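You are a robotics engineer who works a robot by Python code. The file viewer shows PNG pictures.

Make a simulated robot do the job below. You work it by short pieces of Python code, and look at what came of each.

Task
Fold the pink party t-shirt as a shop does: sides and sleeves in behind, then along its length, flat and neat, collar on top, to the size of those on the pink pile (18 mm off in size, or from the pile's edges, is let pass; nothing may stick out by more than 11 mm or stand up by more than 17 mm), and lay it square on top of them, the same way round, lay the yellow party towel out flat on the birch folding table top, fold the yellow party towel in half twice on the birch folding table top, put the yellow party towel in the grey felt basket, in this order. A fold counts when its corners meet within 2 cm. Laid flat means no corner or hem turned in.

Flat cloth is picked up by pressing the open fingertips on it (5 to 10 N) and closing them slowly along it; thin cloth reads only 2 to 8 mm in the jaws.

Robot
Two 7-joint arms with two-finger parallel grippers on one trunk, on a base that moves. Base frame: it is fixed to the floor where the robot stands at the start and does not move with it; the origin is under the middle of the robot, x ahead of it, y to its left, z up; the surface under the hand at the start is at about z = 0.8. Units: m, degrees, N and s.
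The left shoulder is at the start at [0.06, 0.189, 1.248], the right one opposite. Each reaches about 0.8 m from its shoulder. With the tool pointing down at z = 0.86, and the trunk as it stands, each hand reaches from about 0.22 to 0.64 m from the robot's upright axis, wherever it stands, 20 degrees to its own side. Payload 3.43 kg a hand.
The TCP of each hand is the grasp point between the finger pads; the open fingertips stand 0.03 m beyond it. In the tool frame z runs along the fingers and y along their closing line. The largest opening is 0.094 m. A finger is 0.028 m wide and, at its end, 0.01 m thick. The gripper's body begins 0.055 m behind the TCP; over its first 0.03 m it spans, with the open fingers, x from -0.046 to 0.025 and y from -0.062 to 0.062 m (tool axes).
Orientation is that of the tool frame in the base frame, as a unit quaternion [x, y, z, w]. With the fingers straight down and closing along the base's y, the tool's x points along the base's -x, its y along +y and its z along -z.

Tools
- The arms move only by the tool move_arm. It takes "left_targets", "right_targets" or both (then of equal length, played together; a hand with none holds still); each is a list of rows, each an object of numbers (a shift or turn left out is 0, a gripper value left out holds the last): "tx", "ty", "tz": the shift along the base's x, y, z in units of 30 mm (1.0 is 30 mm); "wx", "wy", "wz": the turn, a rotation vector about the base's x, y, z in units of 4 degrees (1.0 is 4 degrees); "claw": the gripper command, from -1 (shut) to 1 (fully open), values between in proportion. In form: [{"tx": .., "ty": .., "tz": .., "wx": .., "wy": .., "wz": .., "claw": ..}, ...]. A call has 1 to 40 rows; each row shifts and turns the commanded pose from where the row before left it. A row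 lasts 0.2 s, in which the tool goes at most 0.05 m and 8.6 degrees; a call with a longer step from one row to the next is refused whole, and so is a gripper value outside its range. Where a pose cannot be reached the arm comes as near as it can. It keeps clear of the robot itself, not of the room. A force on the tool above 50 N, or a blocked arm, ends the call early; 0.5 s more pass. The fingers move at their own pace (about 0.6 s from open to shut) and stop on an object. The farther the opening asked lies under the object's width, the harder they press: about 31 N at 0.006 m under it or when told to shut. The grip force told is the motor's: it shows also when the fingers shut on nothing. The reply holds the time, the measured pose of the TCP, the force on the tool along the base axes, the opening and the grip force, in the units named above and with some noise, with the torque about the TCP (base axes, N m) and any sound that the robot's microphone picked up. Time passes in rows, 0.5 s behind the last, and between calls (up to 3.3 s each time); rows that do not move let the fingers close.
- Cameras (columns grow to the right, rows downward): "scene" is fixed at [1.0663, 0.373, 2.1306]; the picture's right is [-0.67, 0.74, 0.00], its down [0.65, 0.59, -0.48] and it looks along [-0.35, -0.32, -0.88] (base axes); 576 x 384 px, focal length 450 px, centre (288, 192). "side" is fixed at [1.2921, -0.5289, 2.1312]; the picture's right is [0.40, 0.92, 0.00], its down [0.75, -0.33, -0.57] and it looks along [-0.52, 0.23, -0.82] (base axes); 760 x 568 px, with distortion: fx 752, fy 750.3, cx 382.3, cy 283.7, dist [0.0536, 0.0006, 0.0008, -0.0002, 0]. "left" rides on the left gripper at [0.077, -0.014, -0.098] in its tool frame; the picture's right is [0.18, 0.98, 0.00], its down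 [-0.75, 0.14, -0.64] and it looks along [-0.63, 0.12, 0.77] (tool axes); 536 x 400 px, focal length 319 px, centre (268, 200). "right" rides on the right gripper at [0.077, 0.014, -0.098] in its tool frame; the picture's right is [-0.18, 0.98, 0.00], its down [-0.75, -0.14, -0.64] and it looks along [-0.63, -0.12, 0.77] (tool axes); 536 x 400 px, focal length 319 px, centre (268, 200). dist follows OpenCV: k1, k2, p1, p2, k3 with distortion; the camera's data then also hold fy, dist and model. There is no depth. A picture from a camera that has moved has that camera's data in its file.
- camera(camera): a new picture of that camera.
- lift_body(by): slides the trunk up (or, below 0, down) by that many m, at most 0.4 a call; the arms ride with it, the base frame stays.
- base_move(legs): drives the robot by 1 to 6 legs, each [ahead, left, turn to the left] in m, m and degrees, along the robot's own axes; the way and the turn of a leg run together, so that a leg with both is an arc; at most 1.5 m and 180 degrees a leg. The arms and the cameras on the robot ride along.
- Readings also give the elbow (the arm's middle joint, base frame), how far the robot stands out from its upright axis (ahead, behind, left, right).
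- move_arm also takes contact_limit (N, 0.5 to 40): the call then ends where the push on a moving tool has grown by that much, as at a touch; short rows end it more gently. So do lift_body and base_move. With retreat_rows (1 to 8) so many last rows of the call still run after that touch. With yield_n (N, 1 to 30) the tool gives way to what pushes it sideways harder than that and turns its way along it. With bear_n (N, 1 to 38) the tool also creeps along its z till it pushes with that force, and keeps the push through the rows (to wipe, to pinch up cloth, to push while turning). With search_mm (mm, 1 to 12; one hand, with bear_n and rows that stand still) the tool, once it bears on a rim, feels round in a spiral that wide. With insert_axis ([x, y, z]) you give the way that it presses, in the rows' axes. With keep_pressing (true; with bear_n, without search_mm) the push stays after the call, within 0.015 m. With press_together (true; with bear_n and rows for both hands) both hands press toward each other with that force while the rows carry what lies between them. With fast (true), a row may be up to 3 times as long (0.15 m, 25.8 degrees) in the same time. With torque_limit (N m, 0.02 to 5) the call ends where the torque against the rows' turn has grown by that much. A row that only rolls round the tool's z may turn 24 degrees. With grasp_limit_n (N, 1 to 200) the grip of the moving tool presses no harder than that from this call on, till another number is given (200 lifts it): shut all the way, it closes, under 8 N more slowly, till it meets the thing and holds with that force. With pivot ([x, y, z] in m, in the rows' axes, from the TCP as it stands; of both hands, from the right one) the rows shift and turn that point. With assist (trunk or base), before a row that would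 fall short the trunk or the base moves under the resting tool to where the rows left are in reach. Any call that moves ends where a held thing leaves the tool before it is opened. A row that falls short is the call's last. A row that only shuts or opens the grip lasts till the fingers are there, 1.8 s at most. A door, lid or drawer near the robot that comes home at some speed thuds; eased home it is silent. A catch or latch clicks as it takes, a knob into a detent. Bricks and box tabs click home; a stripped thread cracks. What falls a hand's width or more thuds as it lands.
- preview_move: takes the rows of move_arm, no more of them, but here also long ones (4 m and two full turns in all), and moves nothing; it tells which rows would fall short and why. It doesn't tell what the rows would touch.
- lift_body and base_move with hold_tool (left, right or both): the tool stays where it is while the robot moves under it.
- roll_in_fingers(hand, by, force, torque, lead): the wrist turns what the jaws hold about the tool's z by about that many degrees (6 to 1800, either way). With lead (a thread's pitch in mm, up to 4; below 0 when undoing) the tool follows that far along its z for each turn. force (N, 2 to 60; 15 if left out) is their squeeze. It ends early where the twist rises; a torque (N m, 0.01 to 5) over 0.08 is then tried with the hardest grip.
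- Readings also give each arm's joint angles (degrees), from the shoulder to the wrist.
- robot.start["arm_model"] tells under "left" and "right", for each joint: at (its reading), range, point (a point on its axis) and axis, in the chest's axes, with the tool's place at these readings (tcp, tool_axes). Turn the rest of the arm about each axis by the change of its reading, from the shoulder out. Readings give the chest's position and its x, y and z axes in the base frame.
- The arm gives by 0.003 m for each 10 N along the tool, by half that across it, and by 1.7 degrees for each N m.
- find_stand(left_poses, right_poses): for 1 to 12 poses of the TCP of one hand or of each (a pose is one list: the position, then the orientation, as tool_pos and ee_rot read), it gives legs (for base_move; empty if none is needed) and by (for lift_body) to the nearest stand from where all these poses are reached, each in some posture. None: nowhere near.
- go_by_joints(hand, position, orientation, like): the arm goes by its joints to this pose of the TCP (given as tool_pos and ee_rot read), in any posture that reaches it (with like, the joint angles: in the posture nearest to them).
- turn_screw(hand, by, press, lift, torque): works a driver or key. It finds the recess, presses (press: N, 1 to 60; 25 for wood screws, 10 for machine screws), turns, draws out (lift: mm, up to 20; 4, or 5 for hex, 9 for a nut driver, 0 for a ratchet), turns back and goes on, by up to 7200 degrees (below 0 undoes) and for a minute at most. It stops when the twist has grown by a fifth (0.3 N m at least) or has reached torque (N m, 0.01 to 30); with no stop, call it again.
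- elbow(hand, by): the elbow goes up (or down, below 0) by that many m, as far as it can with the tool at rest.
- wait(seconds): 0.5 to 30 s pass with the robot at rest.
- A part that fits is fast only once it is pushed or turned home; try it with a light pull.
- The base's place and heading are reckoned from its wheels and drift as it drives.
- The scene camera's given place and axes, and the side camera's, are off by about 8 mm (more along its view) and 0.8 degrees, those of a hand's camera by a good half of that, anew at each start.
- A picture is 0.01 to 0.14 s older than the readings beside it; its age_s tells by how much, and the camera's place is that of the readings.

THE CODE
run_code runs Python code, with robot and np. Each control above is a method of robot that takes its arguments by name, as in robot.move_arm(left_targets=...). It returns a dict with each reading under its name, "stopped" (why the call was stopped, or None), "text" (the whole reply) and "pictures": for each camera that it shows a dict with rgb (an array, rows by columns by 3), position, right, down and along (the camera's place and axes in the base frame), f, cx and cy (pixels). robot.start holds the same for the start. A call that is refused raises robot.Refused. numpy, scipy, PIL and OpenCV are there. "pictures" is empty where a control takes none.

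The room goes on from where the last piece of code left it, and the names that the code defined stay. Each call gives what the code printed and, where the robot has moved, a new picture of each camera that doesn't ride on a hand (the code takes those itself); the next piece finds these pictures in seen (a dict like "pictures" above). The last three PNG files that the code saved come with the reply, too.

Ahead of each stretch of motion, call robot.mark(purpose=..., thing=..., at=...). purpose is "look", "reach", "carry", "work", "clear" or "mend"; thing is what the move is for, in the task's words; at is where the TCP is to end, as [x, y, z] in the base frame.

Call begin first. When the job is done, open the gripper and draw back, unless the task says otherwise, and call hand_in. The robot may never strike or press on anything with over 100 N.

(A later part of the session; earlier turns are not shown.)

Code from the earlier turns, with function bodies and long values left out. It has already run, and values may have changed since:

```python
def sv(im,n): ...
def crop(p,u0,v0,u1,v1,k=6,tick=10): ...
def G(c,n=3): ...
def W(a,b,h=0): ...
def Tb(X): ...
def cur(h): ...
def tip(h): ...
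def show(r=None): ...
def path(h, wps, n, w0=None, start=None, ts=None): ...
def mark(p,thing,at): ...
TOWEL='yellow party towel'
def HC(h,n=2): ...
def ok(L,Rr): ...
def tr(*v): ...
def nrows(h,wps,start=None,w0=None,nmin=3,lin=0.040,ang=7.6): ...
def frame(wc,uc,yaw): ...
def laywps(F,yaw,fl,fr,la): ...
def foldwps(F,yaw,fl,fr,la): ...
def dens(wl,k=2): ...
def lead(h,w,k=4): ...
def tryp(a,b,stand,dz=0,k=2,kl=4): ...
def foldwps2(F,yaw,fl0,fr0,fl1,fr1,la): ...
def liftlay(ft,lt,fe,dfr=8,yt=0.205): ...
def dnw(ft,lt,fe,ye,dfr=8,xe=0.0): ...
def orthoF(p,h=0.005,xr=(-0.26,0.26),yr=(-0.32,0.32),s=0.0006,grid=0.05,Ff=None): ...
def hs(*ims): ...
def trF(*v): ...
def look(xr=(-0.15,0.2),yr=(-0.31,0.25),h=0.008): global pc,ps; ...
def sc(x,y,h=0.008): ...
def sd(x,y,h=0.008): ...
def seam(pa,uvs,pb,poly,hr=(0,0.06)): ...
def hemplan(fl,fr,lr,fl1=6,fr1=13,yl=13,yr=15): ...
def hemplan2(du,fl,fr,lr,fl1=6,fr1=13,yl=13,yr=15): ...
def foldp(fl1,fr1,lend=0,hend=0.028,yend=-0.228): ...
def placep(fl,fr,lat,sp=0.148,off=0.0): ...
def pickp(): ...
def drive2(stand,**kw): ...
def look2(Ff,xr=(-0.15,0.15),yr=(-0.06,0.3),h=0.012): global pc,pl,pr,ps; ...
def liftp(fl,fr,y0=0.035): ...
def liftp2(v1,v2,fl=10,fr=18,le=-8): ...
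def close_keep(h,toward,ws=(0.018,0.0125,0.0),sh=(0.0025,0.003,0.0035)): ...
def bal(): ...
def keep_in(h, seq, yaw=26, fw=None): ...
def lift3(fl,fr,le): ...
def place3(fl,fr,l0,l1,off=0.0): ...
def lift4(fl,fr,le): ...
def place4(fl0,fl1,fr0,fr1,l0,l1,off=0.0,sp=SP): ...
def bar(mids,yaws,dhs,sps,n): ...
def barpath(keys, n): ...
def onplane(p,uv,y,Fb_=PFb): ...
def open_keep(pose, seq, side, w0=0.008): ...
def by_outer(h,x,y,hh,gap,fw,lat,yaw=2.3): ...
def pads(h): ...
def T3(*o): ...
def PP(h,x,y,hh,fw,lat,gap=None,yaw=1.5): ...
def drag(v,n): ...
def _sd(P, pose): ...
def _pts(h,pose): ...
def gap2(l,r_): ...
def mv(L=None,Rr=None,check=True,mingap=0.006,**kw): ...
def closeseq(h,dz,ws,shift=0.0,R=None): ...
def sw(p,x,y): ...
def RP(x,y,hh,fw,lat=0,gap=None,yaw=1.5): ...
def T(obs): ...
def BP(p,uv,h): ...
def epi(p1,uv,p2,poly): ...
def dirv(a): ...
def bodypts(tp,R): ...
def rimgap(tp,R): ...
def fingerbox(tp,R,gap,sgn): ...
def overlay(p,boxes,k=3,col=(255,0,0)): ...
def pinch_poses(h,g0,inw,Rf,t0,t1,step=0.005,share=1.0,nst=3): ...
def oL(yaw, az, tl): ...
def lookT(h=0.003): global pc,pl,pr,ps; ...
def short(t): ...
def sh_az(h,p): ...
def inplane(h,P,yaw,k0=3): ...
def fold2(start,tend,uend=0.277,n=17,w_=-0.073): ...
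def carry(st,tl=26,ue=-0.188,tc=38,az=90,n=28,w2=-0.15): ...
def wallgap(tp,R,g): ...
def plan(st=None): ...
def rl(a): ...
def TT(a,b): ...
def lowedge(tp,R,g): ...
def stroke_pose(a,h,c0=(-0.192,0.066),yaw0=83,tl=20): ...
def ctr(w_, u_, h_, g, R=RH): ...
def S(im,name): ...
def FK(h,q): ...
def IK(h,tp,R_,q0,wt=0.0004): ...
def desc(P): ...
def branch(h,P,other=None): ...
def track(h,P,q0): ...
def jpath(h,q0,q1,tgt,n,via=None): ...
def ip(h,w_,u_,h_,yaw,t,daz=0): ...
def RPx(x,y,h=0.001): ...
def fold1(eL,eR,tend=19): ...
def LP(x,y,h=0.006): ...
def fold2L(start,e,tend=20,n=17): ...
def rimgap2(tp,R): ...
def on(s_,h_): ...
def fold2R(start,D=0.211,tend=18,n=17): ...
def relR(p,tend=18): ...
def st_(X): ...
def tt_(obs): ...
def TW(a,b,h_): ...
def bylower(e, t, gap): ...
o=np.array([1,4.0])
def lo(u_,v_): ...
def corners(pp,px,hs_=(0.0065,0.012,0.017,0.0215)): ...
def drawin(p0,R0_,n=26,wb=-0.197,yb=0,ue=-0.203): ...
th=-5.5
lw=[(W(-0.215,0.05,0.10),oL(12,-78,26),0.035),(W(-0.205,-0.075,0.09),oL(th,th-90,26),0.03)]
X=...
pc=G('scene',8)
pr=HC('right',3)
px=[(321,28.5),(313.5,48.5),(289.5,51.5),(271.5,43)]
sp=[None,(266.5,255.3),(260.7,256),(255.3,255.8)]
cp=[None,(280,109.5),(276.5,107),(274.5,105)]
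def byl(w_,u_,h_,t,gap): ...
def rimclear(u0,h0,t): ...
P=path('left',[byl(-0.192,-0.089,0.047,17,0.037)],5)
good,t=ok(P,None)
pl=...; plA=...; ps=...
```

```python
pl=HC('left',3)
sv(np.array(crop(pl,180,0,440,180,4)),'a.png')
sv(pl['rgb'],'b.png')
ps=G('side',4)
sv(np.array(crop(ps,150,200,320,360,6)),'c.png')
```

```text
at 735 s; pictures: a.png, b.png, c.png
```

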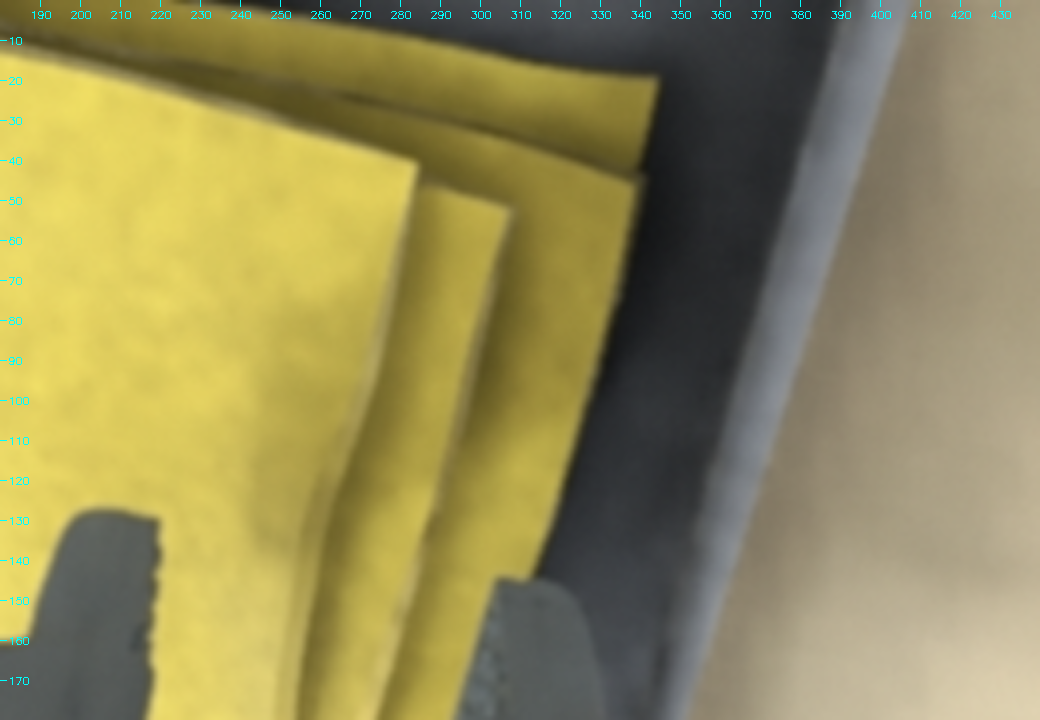

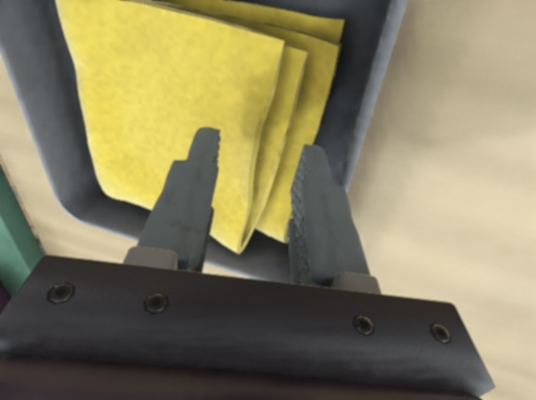

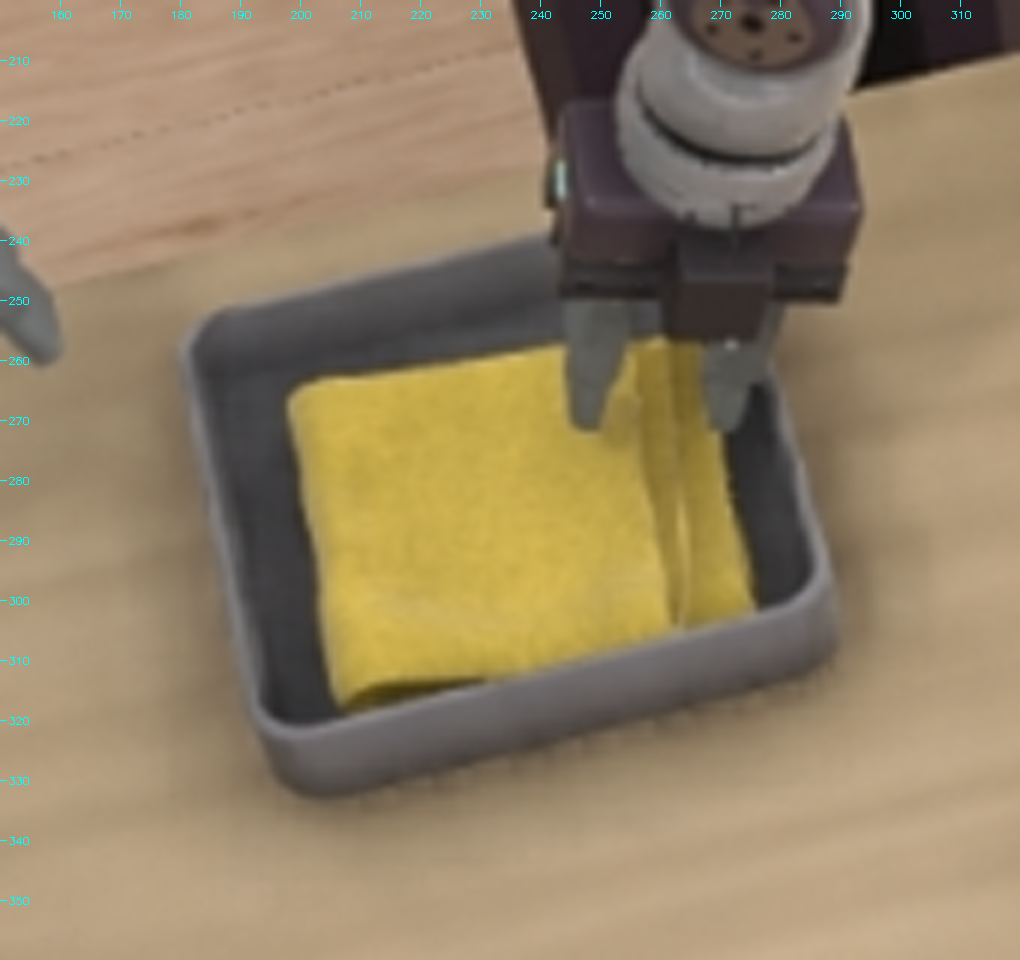

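```python
print(T([(plA,lo(321,28.5)),(pl,lo(344.5,19))]),T([(plA,lo(313.5,48.5)),(pl,lo(339.5,45))]),T([(plA,lo(289.5,51.5)),(pl,lo(307.5,51.5))]),T([(plA,lo(271.5,43)),(pl,lo(284,40.5))]))
print(rimclear(-0.089,0.024,16),rimclear(-0.10,0.023,21),rimclear(-0.11,0.024,32),rimclear(-0.117,0.025,42))
g=byl(-0.197,-0.089,0.025,16,0.037)
L=path('left',[g],4)
print(short(ok(L,None)[1]))
mark('mend',TOWEL,g[0])
r=mv(L,None,contact_limit=4)
show(r)
plB=pl; pl=HC('left',3)
sv(np.array(crop(pl,180,0,440,200,4)),'a.png')
sv(pl['rgb'],'b.png')
ps=G('side',4)
sv(np.array(crop(ps,220,230,300,330,10)),'c.png')
```

```text
(array([-0.2501, -0.0821,  0.0013]), [0.0001, 0.0001]) (array([-0.2409, -0.0809,  0.0132]), [0.0001, 0.0001]) (array([-0.2365, -0.095 ,  0.0151]), [0.0004, 0.0004]) (array([-0.2396, -0.1068,  0.0168]), [0.0001, 0.0001])
0.0048 0.012 0.0135 0.011
every row is in reach
left tip [-0.1982 -0.1072  0.0299] F [0.1, 0.0, 0.1] w 0.0367 gf 0.1 J [-33.0, 76.4, -6.4, 104.9, -76.2, -14.1, 108.2]
right tip [-0.2174 -0.3164  0.1319] F [-0.3, 0.6, -0.2] w 0.05 gf 0.1 J [28.3, 59.0, -9.6, 122.8, -139.8, -21.0, 108.4]
t 736.6 base [-0.0193, -0.2616, -10.4] chest [-0.0154, -0.2677, 1.2658]
left tip [-0.1982 -0.1072  0.0299] F [0.1, 0.0, 0.1] w 0.0367 gf 0.1 J [-33.0, 76.4, -6.4, 104.9, -76.2, -14.1, 108.2]
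right tip [-0.2174 -0.3164  0.1319] F [-0.3, 0.6, -0.2] w 0.05 gf 0.1 J [28.3, 59.0, -9.6, 122.8, -139.8, -21.0, 108.4]
t 736.6 base [-0.0193, -0.2616, -10.4] chest [-0.0154, -0.2677, 1.2658]
at 737 s; pictures: scene, side, a.png, b.png, c.png
```

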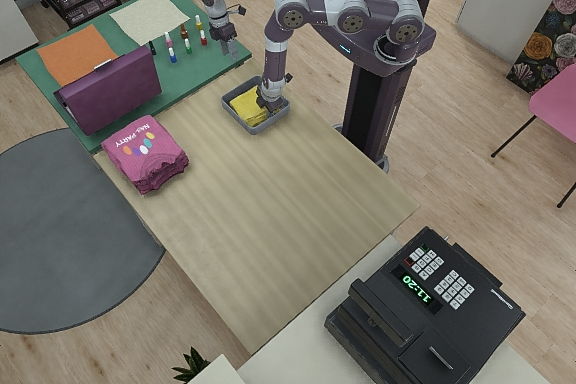

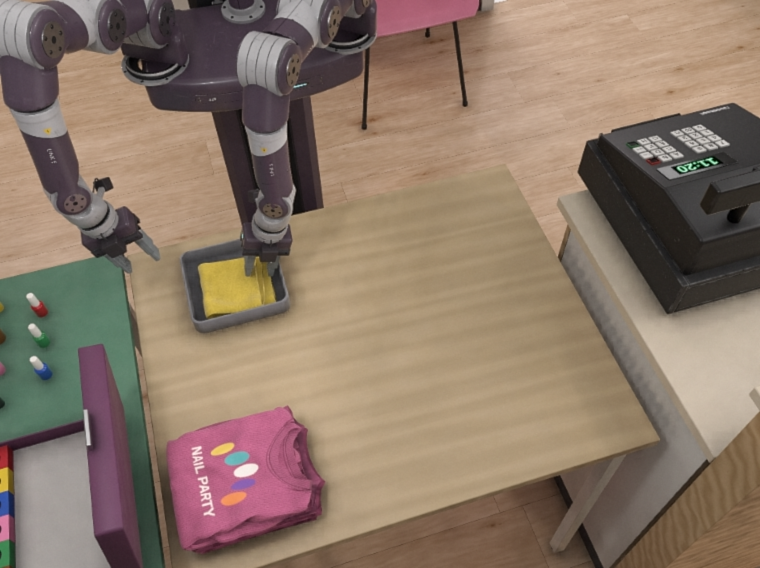

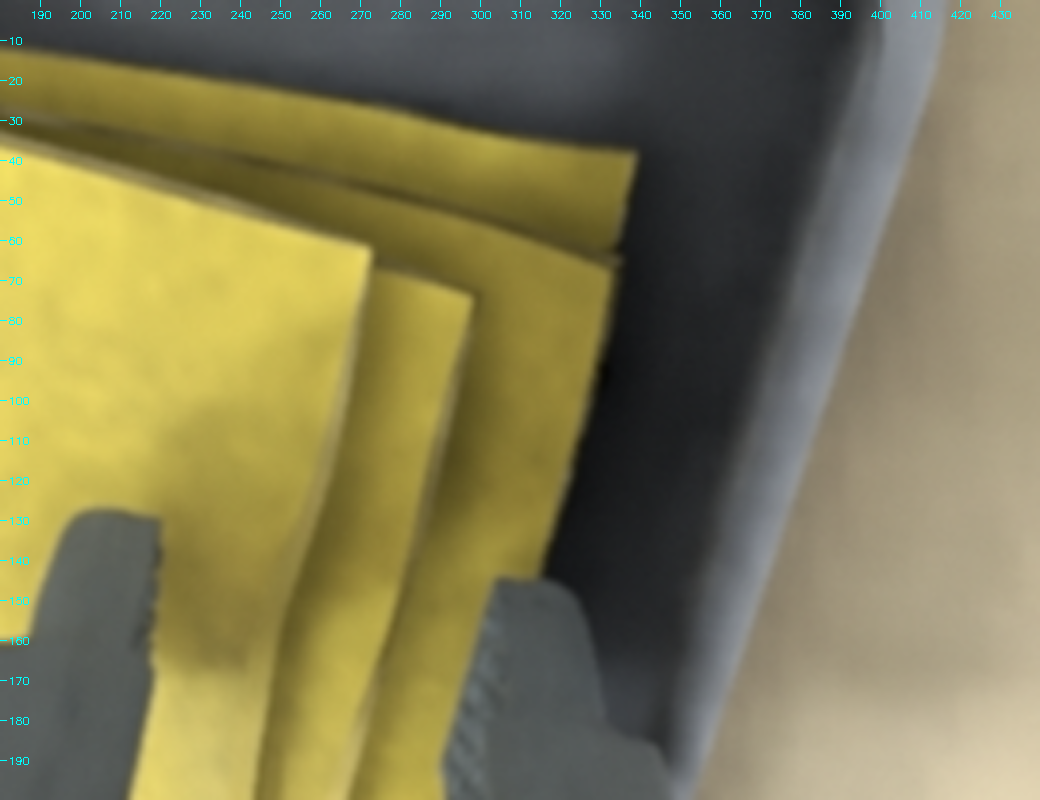

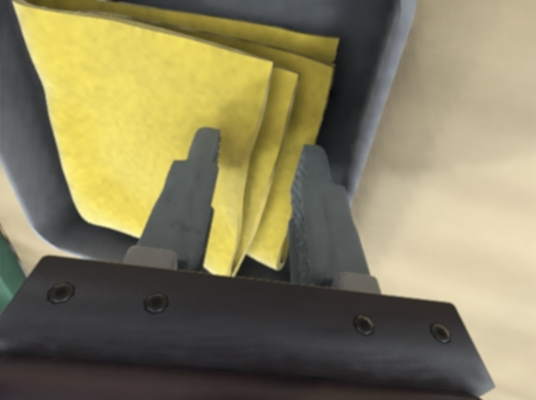

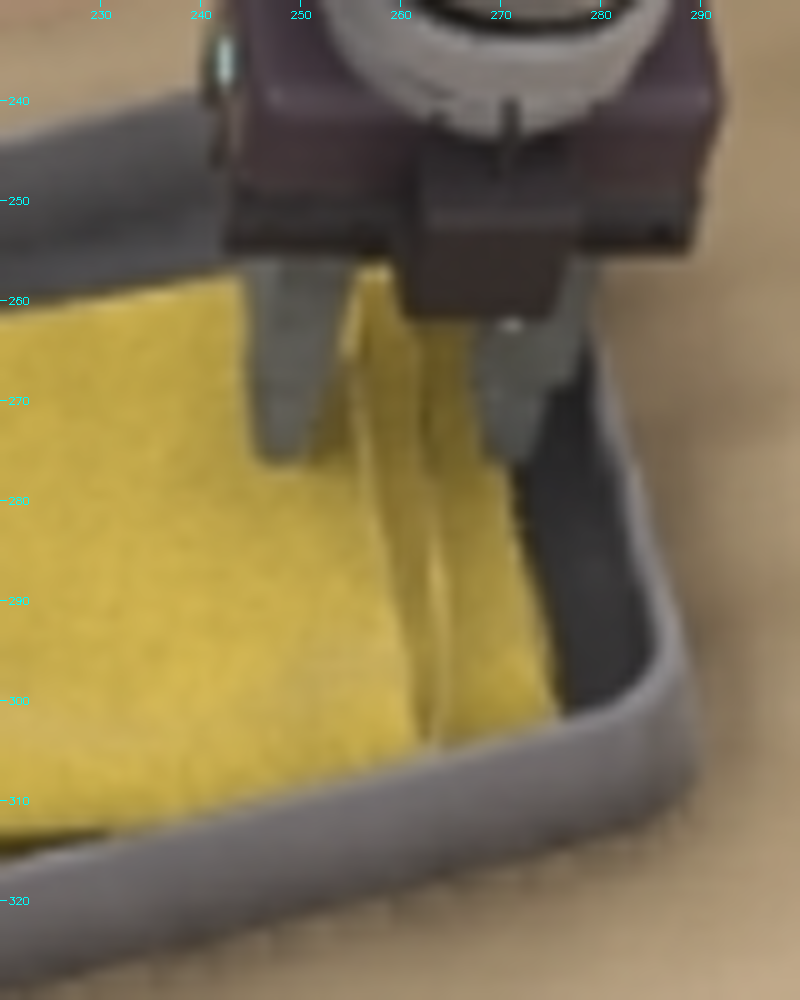

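```python
pxA=[(321,28.5),(313.5,48.5),(289.5,51.5),(271.5,43)]; pxB=[(344.5,19),(339.5,45),(307.5,51.5),(284,40.5)]; pxC=[(339,37.5),(335,64),(298,73.5),(272.5,62)]
for a,b,c in zip(pxA,pxB,pxC):
    print(T([(plB,lo(*b)),(pl,lo(*c))]),T([(plA,lo(*a)),(pl,lo(*c))]),T([(plA,lo(*a)),(plB,lo(*b)),(pl,lo(*c))]))
print([np.round(Tb(p['position']),4) for p in (plA,plB,pl)])
R_=cur('left')[1]
im=overlay(pl,[fingerbox(tip('left'),R_,0.0367,s) for s in (1,-1)])
sv(im[:750,450:1200],'a.png')
print(o)
```

```text
(array([-0.2496, -0.0824, -0.0009]), [0.0001, 0.0001]) (array([-0.2499, -0.0824,  0.0004]), [0.0001, 0.0001]) (array([-0.2499, -0.0823,  0.0007]), [0.0002, 0.0002, 0.0002])
(array([-0.2369, -0.0823, -0.0064]), [0.0002, 0.0002]) (array([-0.2413, -0.0811,  0.0123]), [0.0004, 0.0004]) (array([-0.241 , -0.0811,  0.0122]), [0.0003, 0.0004, 0.0006])
(array([-0.2363, -0.0952,  0.0162]), [0.0003, 0.0003]) (array([-0.236 , -0.0958,  0.0135]), [0.0005, 0.0005]) (array([-0.2361, -0.0955,  0.0144]), [0.0006, 0.0004, 0.0005])
(array([-0.2403, -0.1061,  0.0204]), [0.0002, 0.0002]) (array([-0.2392, -0.1074,  0.0155]), [0.0003, 0.0003]) (array([-0.2394, -0.1071,  0.0164]), [0.0003, 0.0002, 0.0003])
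[array([-0.2841, -0.0207,  0.2099]), array([-0.2748, -0.0682,  0.1776]), array([-0.2786, -0.0728,  0.157 ])]
[1. 4.]
at 737 s; pictures: a.png
```

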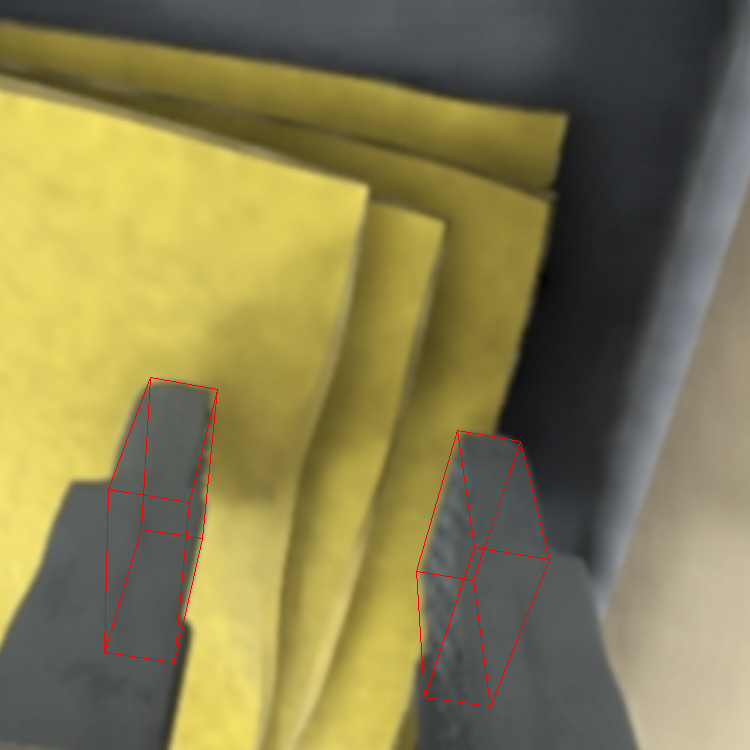

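```python
for q in [(287,115),(280,150),(272,185)]: print('hem3',BP(pl,lo(*q),0.028))
for q in [(264,110),(252,150),(246,185)]: print('hem4',BP(pl,lo(*q),0.032))
for q in [(324,110),(316,140)]: print('hem2',BP(pl,lo(*q),0.021))
g1=byl(-0.197,-0.090,0.0215,16.5,0.036)
g2=byl(-0.198,-0.101,0.0215,22,0.028)
print(rimclear(-0.090,0.0215,16.5),rimclear(-0.101,0.0215,22))
L=path('left',[g1,g2],6)
mark('mend',TOWEL,g2[0])
r=mv(L,None,contact_limit=4)
show(r)
plC=pl; pl=HC('left',3)
sv(np.array(crop(pl,180,0,440,280,4)),'a.png')
ps=G('side',4)
sv(np.array(crop(ps,220,230,300,330,10)),'c.png')
```

```text
hem3 [-0.2218 -0.0957  0.028 ]
hem3 [-0.2042 -0.0968  0.028 ]
hem3 [-0.1833 -0.0985  0.028 ]
hem4 [-0.2237 -0.1052  0.032 ]
hem4 [-0.2032 -0.1092  0.032 ]
hem4 [-0.1824 -0.111   0.032 ]
hem2 [-0.2245 -0.081   0.021 ]
hem2 [-0.2096 -0.0818  0.021 ]
0.0048 0.0117
left tip [-0.1997 -0.1137  0.0273] F [0.0, 0.0, -0.1] w 0.0287 gf 0.0 J [-31.0, 76.6, -3.8, 104.3, -66.8, -20.7, 96.8]
right tip [-0.2172 -0.3162  0.1319] F [-0.4, 0.4, -0.2] w 0.05 gf 0.1 J [28.3, 59.0, -9.6, 122.8, -139.8, -21.0, 108.4]
t 738.2 base [-0.0193, -0.2616, -10.4] chest [-0.0152, -0.2675, 1.2658]
left tip [-0.1997 -0.1137  0.0273] F [0.0, 0.0, -0.1] w 0.0287 gf 0.0 J [-31.0, 76.6, -3.8, 104.3, -66.8, -20.7, 96.8]
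right tip [-0.2172 -0.3162  0.1319] F [-0.4, 0.4, -0.2] w 0.05 gf 0.1 J [28.3, 59.0, -9.6, 122.8, -139.8, -21.0, 108.4]
t 738.2 base [-0.0193, -0.2616, -10.4] chest [-0.0152, -0.2675, 1.2658]
at 738 s; pictures: scene, side, a.png, c.png
```

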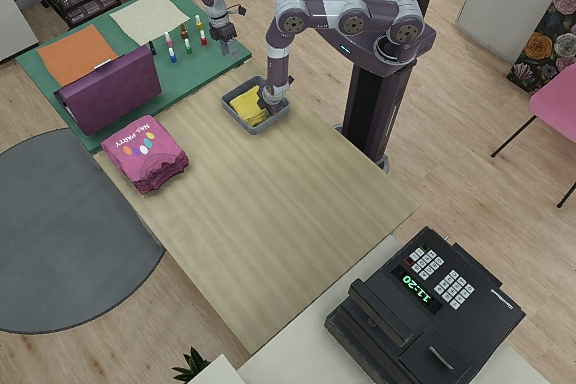

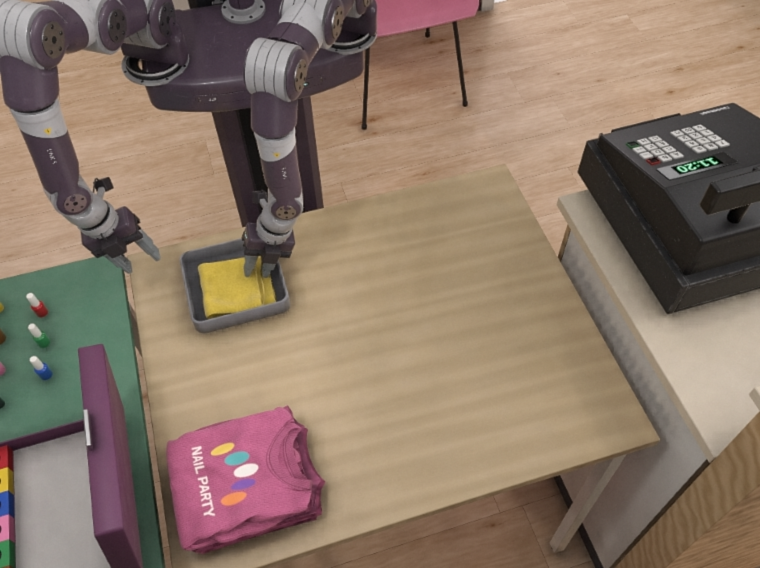

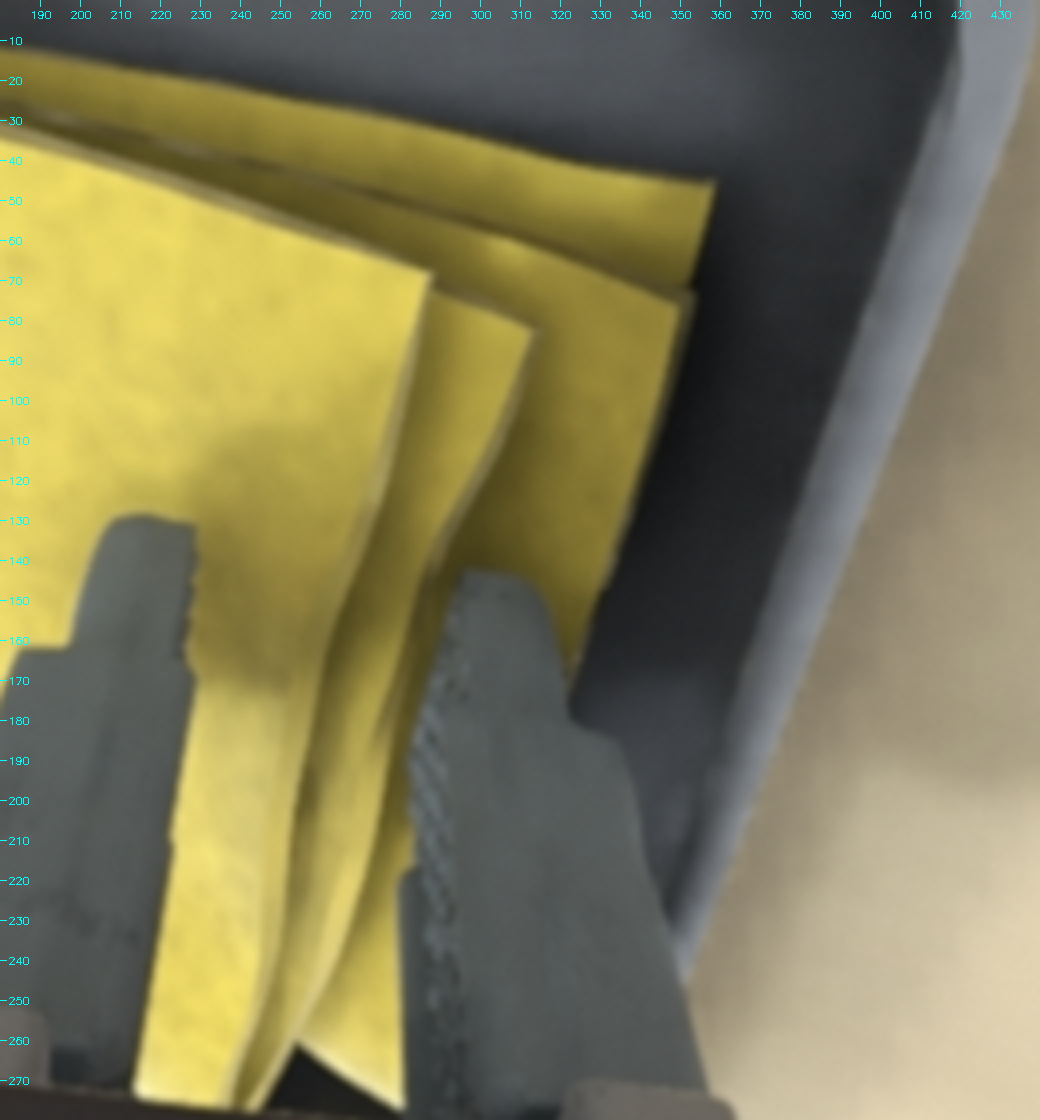

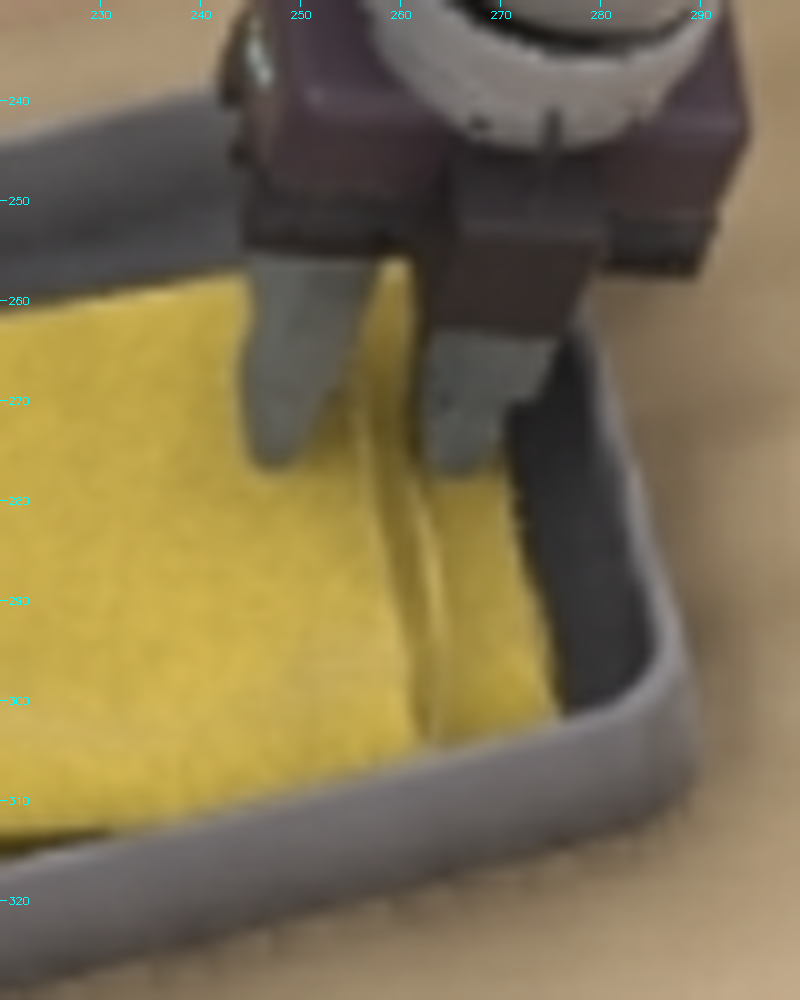

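```python
pxD=[(358.5,45),(353.5,73),(314.5,82),(288,67.5)]
for a,b,c,d in zip(pxA,pxB,pxC,pxD): print(T([(plA,lo(*a)),(pl,lo(*d))]))
C=corners(pl,pxD,(0.014,0.022,0.028,0.031))
C=corners(plC,pxC,(0.014,0.022,0.028,0.031))
g3=byl(-0.199,-0.110,0.021,31,0.0195)
print(rimclear(-0.110,0.021,31))
L=path('left',[g3],5)
mark('mend',TOWEL,g3[0])
r=mv(L,None,contact_limit=4)
show(r)
plD=pl; pl=HC('left',3)
sv(np.array(crop(pl,180,0,440,280,4)),'a.png')
ps=G('side',4)
sv(np.array(crop(ps,220,230,300,330,10)),'c.png')
```

```text
(array([-0.2501, -0.0832, -0.0027]), [0.0005, 0.0005])
(array([-0.2418, -0.081 ,  0.0121]), [0.001, 0.001])
(array([-0.2365, -0.0956,  0.0137]), [0.0001, 0.0001])
(array([-0.2388, -0.1093,  0.0108]), [0.0004, 0.0004])
[[-0.2447 -0.1052  0.014 ]
 [-0.2367 -0.1029  0.022 ]
 [-0.2309 -0.1153  0.028 ]
 [-0.2339 -0.126   0.031 ]]
3D 0.029 plan 0.0234
[[0.     0.0115 0.0221 0.029 ]
 [0.0115 0.     0.0149 0.0249]
 [0.0221 0.0149 0.     0.0115]
 [0.029  0.0249 0.0115 0.    ]]
[[-0.2433 -0.1054  0.014 ]
 [-0.2354 -0.1035  0.022 ]
 [-0.2297 -0.1162  0.028 ]
 [-0.2322 -0.1265  0.031 ]]
3D 0.0293 plan 0.0238
[[0.     0.0114 0.0223 0.0293]
 [0.0114 0.     0.0152 0.0249]
 [0.0223 0.0152 0.     0.011 ]
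 [0.0293 0.0249 0.011  0.    ]]
0.0127
left tip [-0.1992 -0.1184  0.0262] F [0.1, -0.1, 0.1] w 0.0197 gf 0.0 J [-26.8, 78.4, -1.6, 103.5, -64.1, -31.3, 89.2]
right tip [-0.2172 -0.3162  0.132 ] F [-0.2, 0.3, -0.2] w 0.05 gf 0.0 J [28.3, 59.0, -9.6, 122.8, -139.8, -21.0, 108.4]
t 739.7 base [-0.0193, -0.2616, -10.4] chest [-0.0151, -0.2674, 1.2658]
left tip [-0.1992 -0.1184  0.0262] F [0.1, -0.1, 0.1] w 0.0197 gf 0.0 J [-26.8, 78.4, -1.6, 103.5, -64.1, -31.3, 89.2]
right tip [-0.2172 -0.3162  0.132 ] F [-0.2, 0.3, -0.2] w 0.05 gf 0.0 J [28.3, 59.0, -9.6, 122.8, -139.8, -21.0, 108.4]
t 739.7 base [-0.0193, -0.2616, -10.4] chest [-0.0151, -0.2674, 1.2658]
at 740 s; pictures: scene, side, a.png, c.png
```

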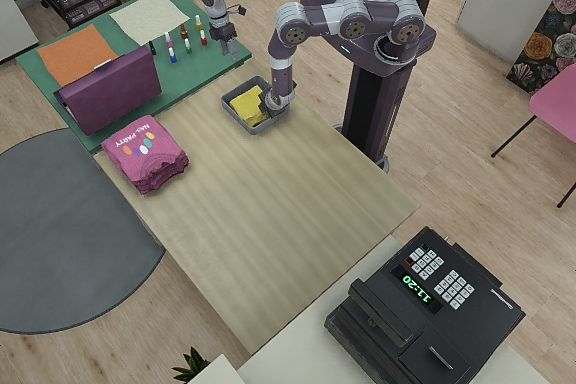

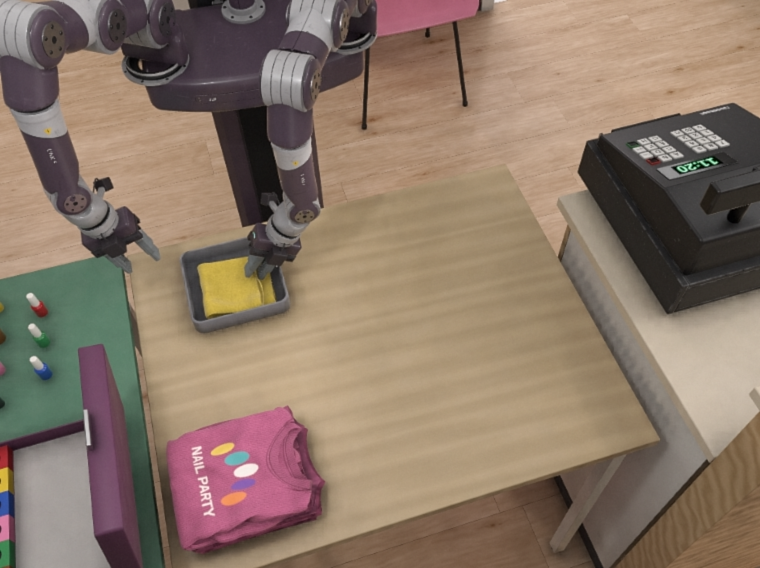

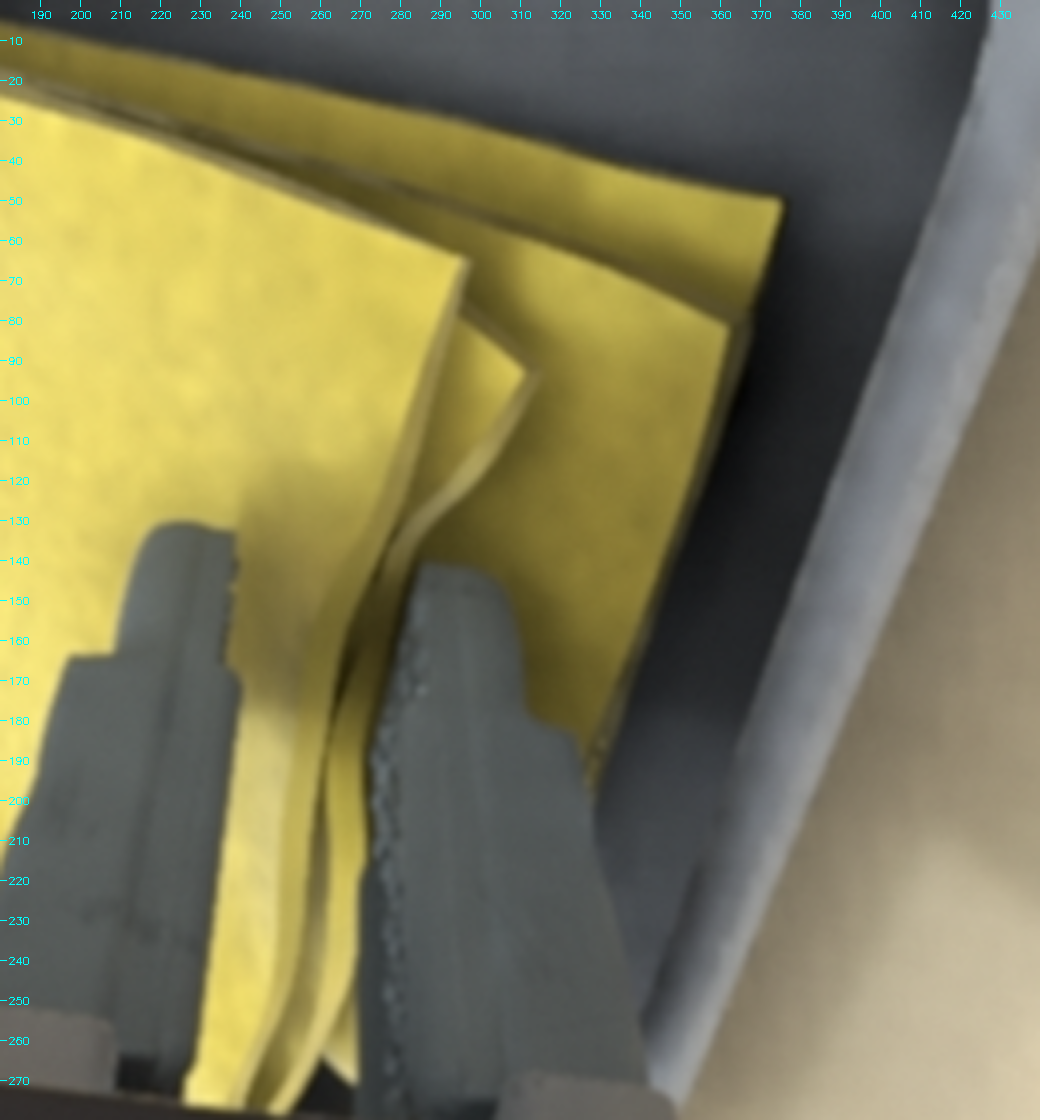

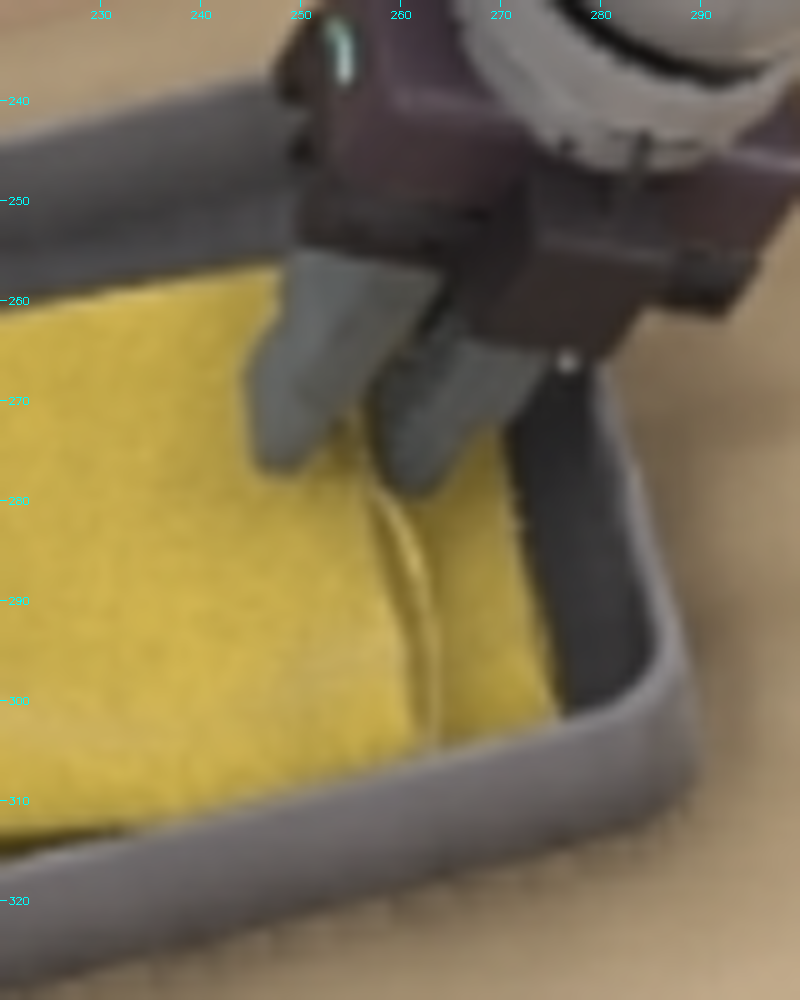

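```python
pxE=[(375.5,50),(364,80),(313,93),(296,65)]
C=corners(pl,pxE,(0.014,0.022,0.028,0.031))
g4=byl(-0.200,-0.119,0.0205,41,0.016)
print(rimclear(-0.119,0.0205,41))
L=path('left',[g4],5)
print(short(ok(L,None)[1]))
mark('mend',TOWEL,g4[0])
r=mv(L,None,contact_limit=4)
plE=pl; pl=HC('left',3)
sv(np.array(crop(pl,180,0,440,280,4)),'a.png')
ps=G('side',4)
sv(np.array(crop(ps,220,230,300,330,10)),'c.png')
```

```text
[[-0.2449 -0.1044  0.014 ]
 [-0.2362 -0.1028  0.022 ]
 [-0.2271 -0.1179  0.028 ]
 [-0.2355 -0.1262  0.031 ]]
3D 0.0292 plan 0.0237
[[0.     0.0119 0.0264 0.0292]
 [0.0119 0.     0.0186 0.0251]
 [0.0264 0.0186 0.     0.0122]
 [0.0292 0.0251 0.0122 0.    ]]
0.0105
every row is in reach
left tip [-0.201  -0.1252  0.0255] F [0.0, 0.2, 0.4] w 0.0168 gf 0.0 J [-23.0, 81.8, -0.4, 101.1, -66.2, -41.6, 86.6]
right tip [-0.2172 -0.3162  0.132 ] F [-0.3, 0.5, -0.1] w 0.05 gf 0.1 J [28.4, 59.0, -9.6, 122.8, -139.8, -21.0, 108.4]
t 741.0 base [-0.0193, -0.2616, -10.4] chest [-0.0151, -0.2672, 1.2658]
at 741 s; pictures: scene, side, a.png, c.png
```

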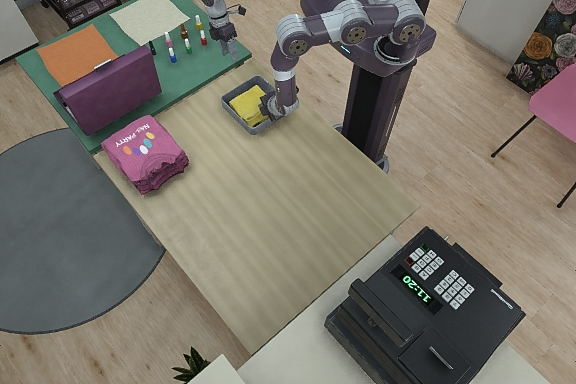

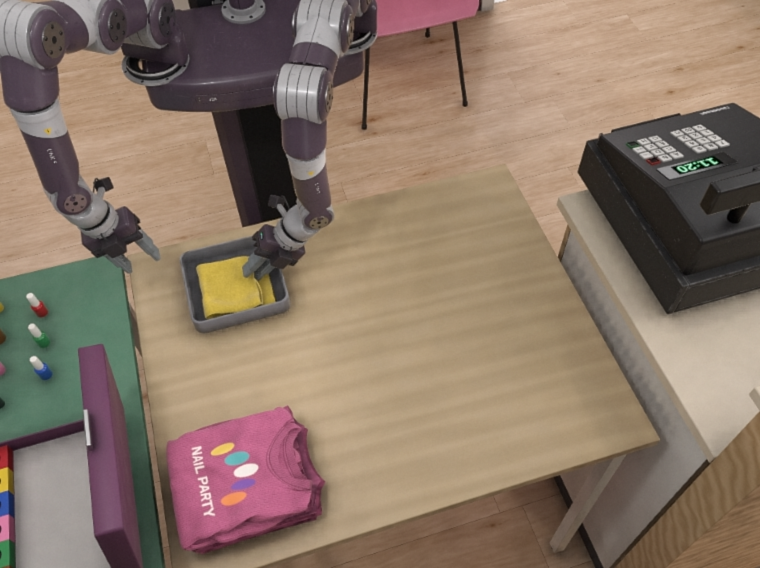

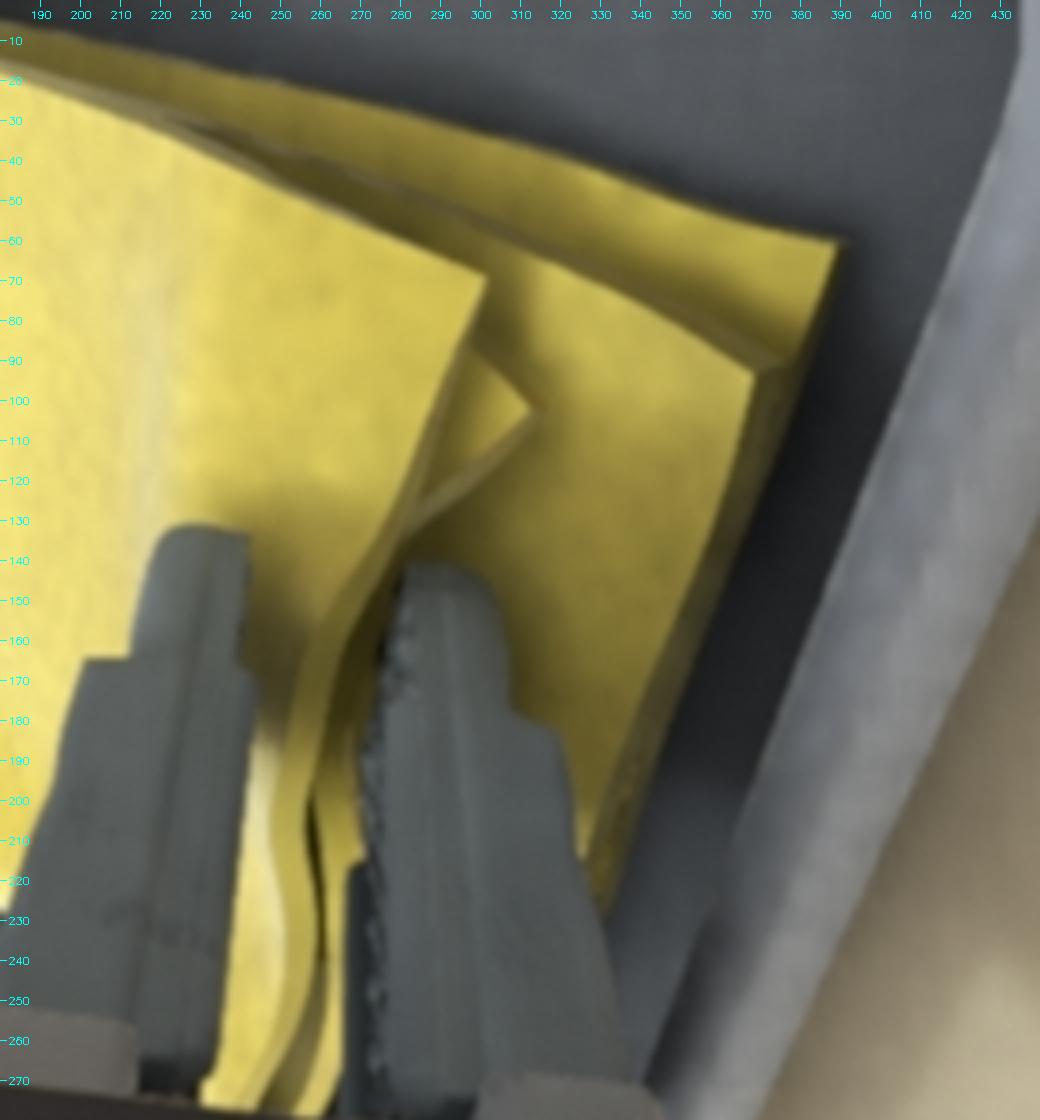

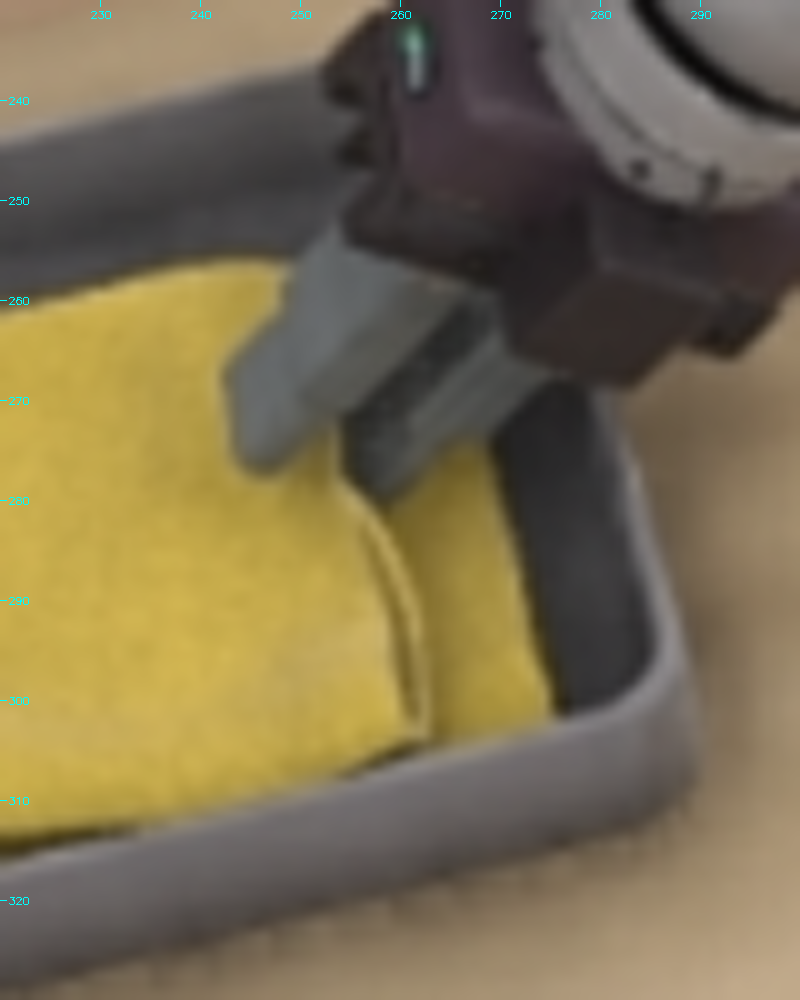

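```python
pxF=[(391,61),(371,92),(313,102),(301,69)]
C=corners(pl,pxF,(0.014,0.022,0.028,0.031))
tp=tip('left'); Rc=cur('left')[1]
g5=(tp+Rc.apply([0,0,0.001]),Rc,0.0)
L=path('left',[g5],4)+[g5]*2
mark('mend',TOWEL,g5[0])
r=mv(L,None,grasp_limit_n=15)
plF=pl; pl=HC('left',3)
sv(np.array(crop(pl,180,0,440,280,4)),'a.png')
ps=G('side',4)
sv(np.array(crop(ps,220,230,300,330,10)),'c.png')
```

```text
[[-0.2456 -0.1047  0.014 ]
 [-0.2363 -0.1043  0.022 ]
 [-0.2266 -0.1215  0.028 ]
 [-0.2367 -0.1282  0.031 ]]
3D 0.0303 plan 0.0254
[[0.     0.0123 0.029  0.0303]
 [0.0123 0.     0.0206 0.0255]
 [0.029  0.0206 0.     0.0125]
 [0.0303 0.0255 0.0125 0.    ]]
left tip [-0.2009 -0.1254  0.0244] F [0.1, 0.2, 0.3] w 0.0046 gf 14.4 J [-22.9, 82.1, -0.4, 100.8, -66.5, -41.9, 86.8]
right tip [-0.2172 -0.3162  0.1319] F [-0.3, 0.6, -0.2] w 0.05 gf 0.1 J [28.4, 59.0, -9.6, 122.8, -139.8, -21.0, 108.4]
t 742.9 base [-0.0193, -0.2616, -10.4] chest [-0.0151, -0.2673, 1.2658]
at 743 s; pictures: scene, side, a.png, c.png
```

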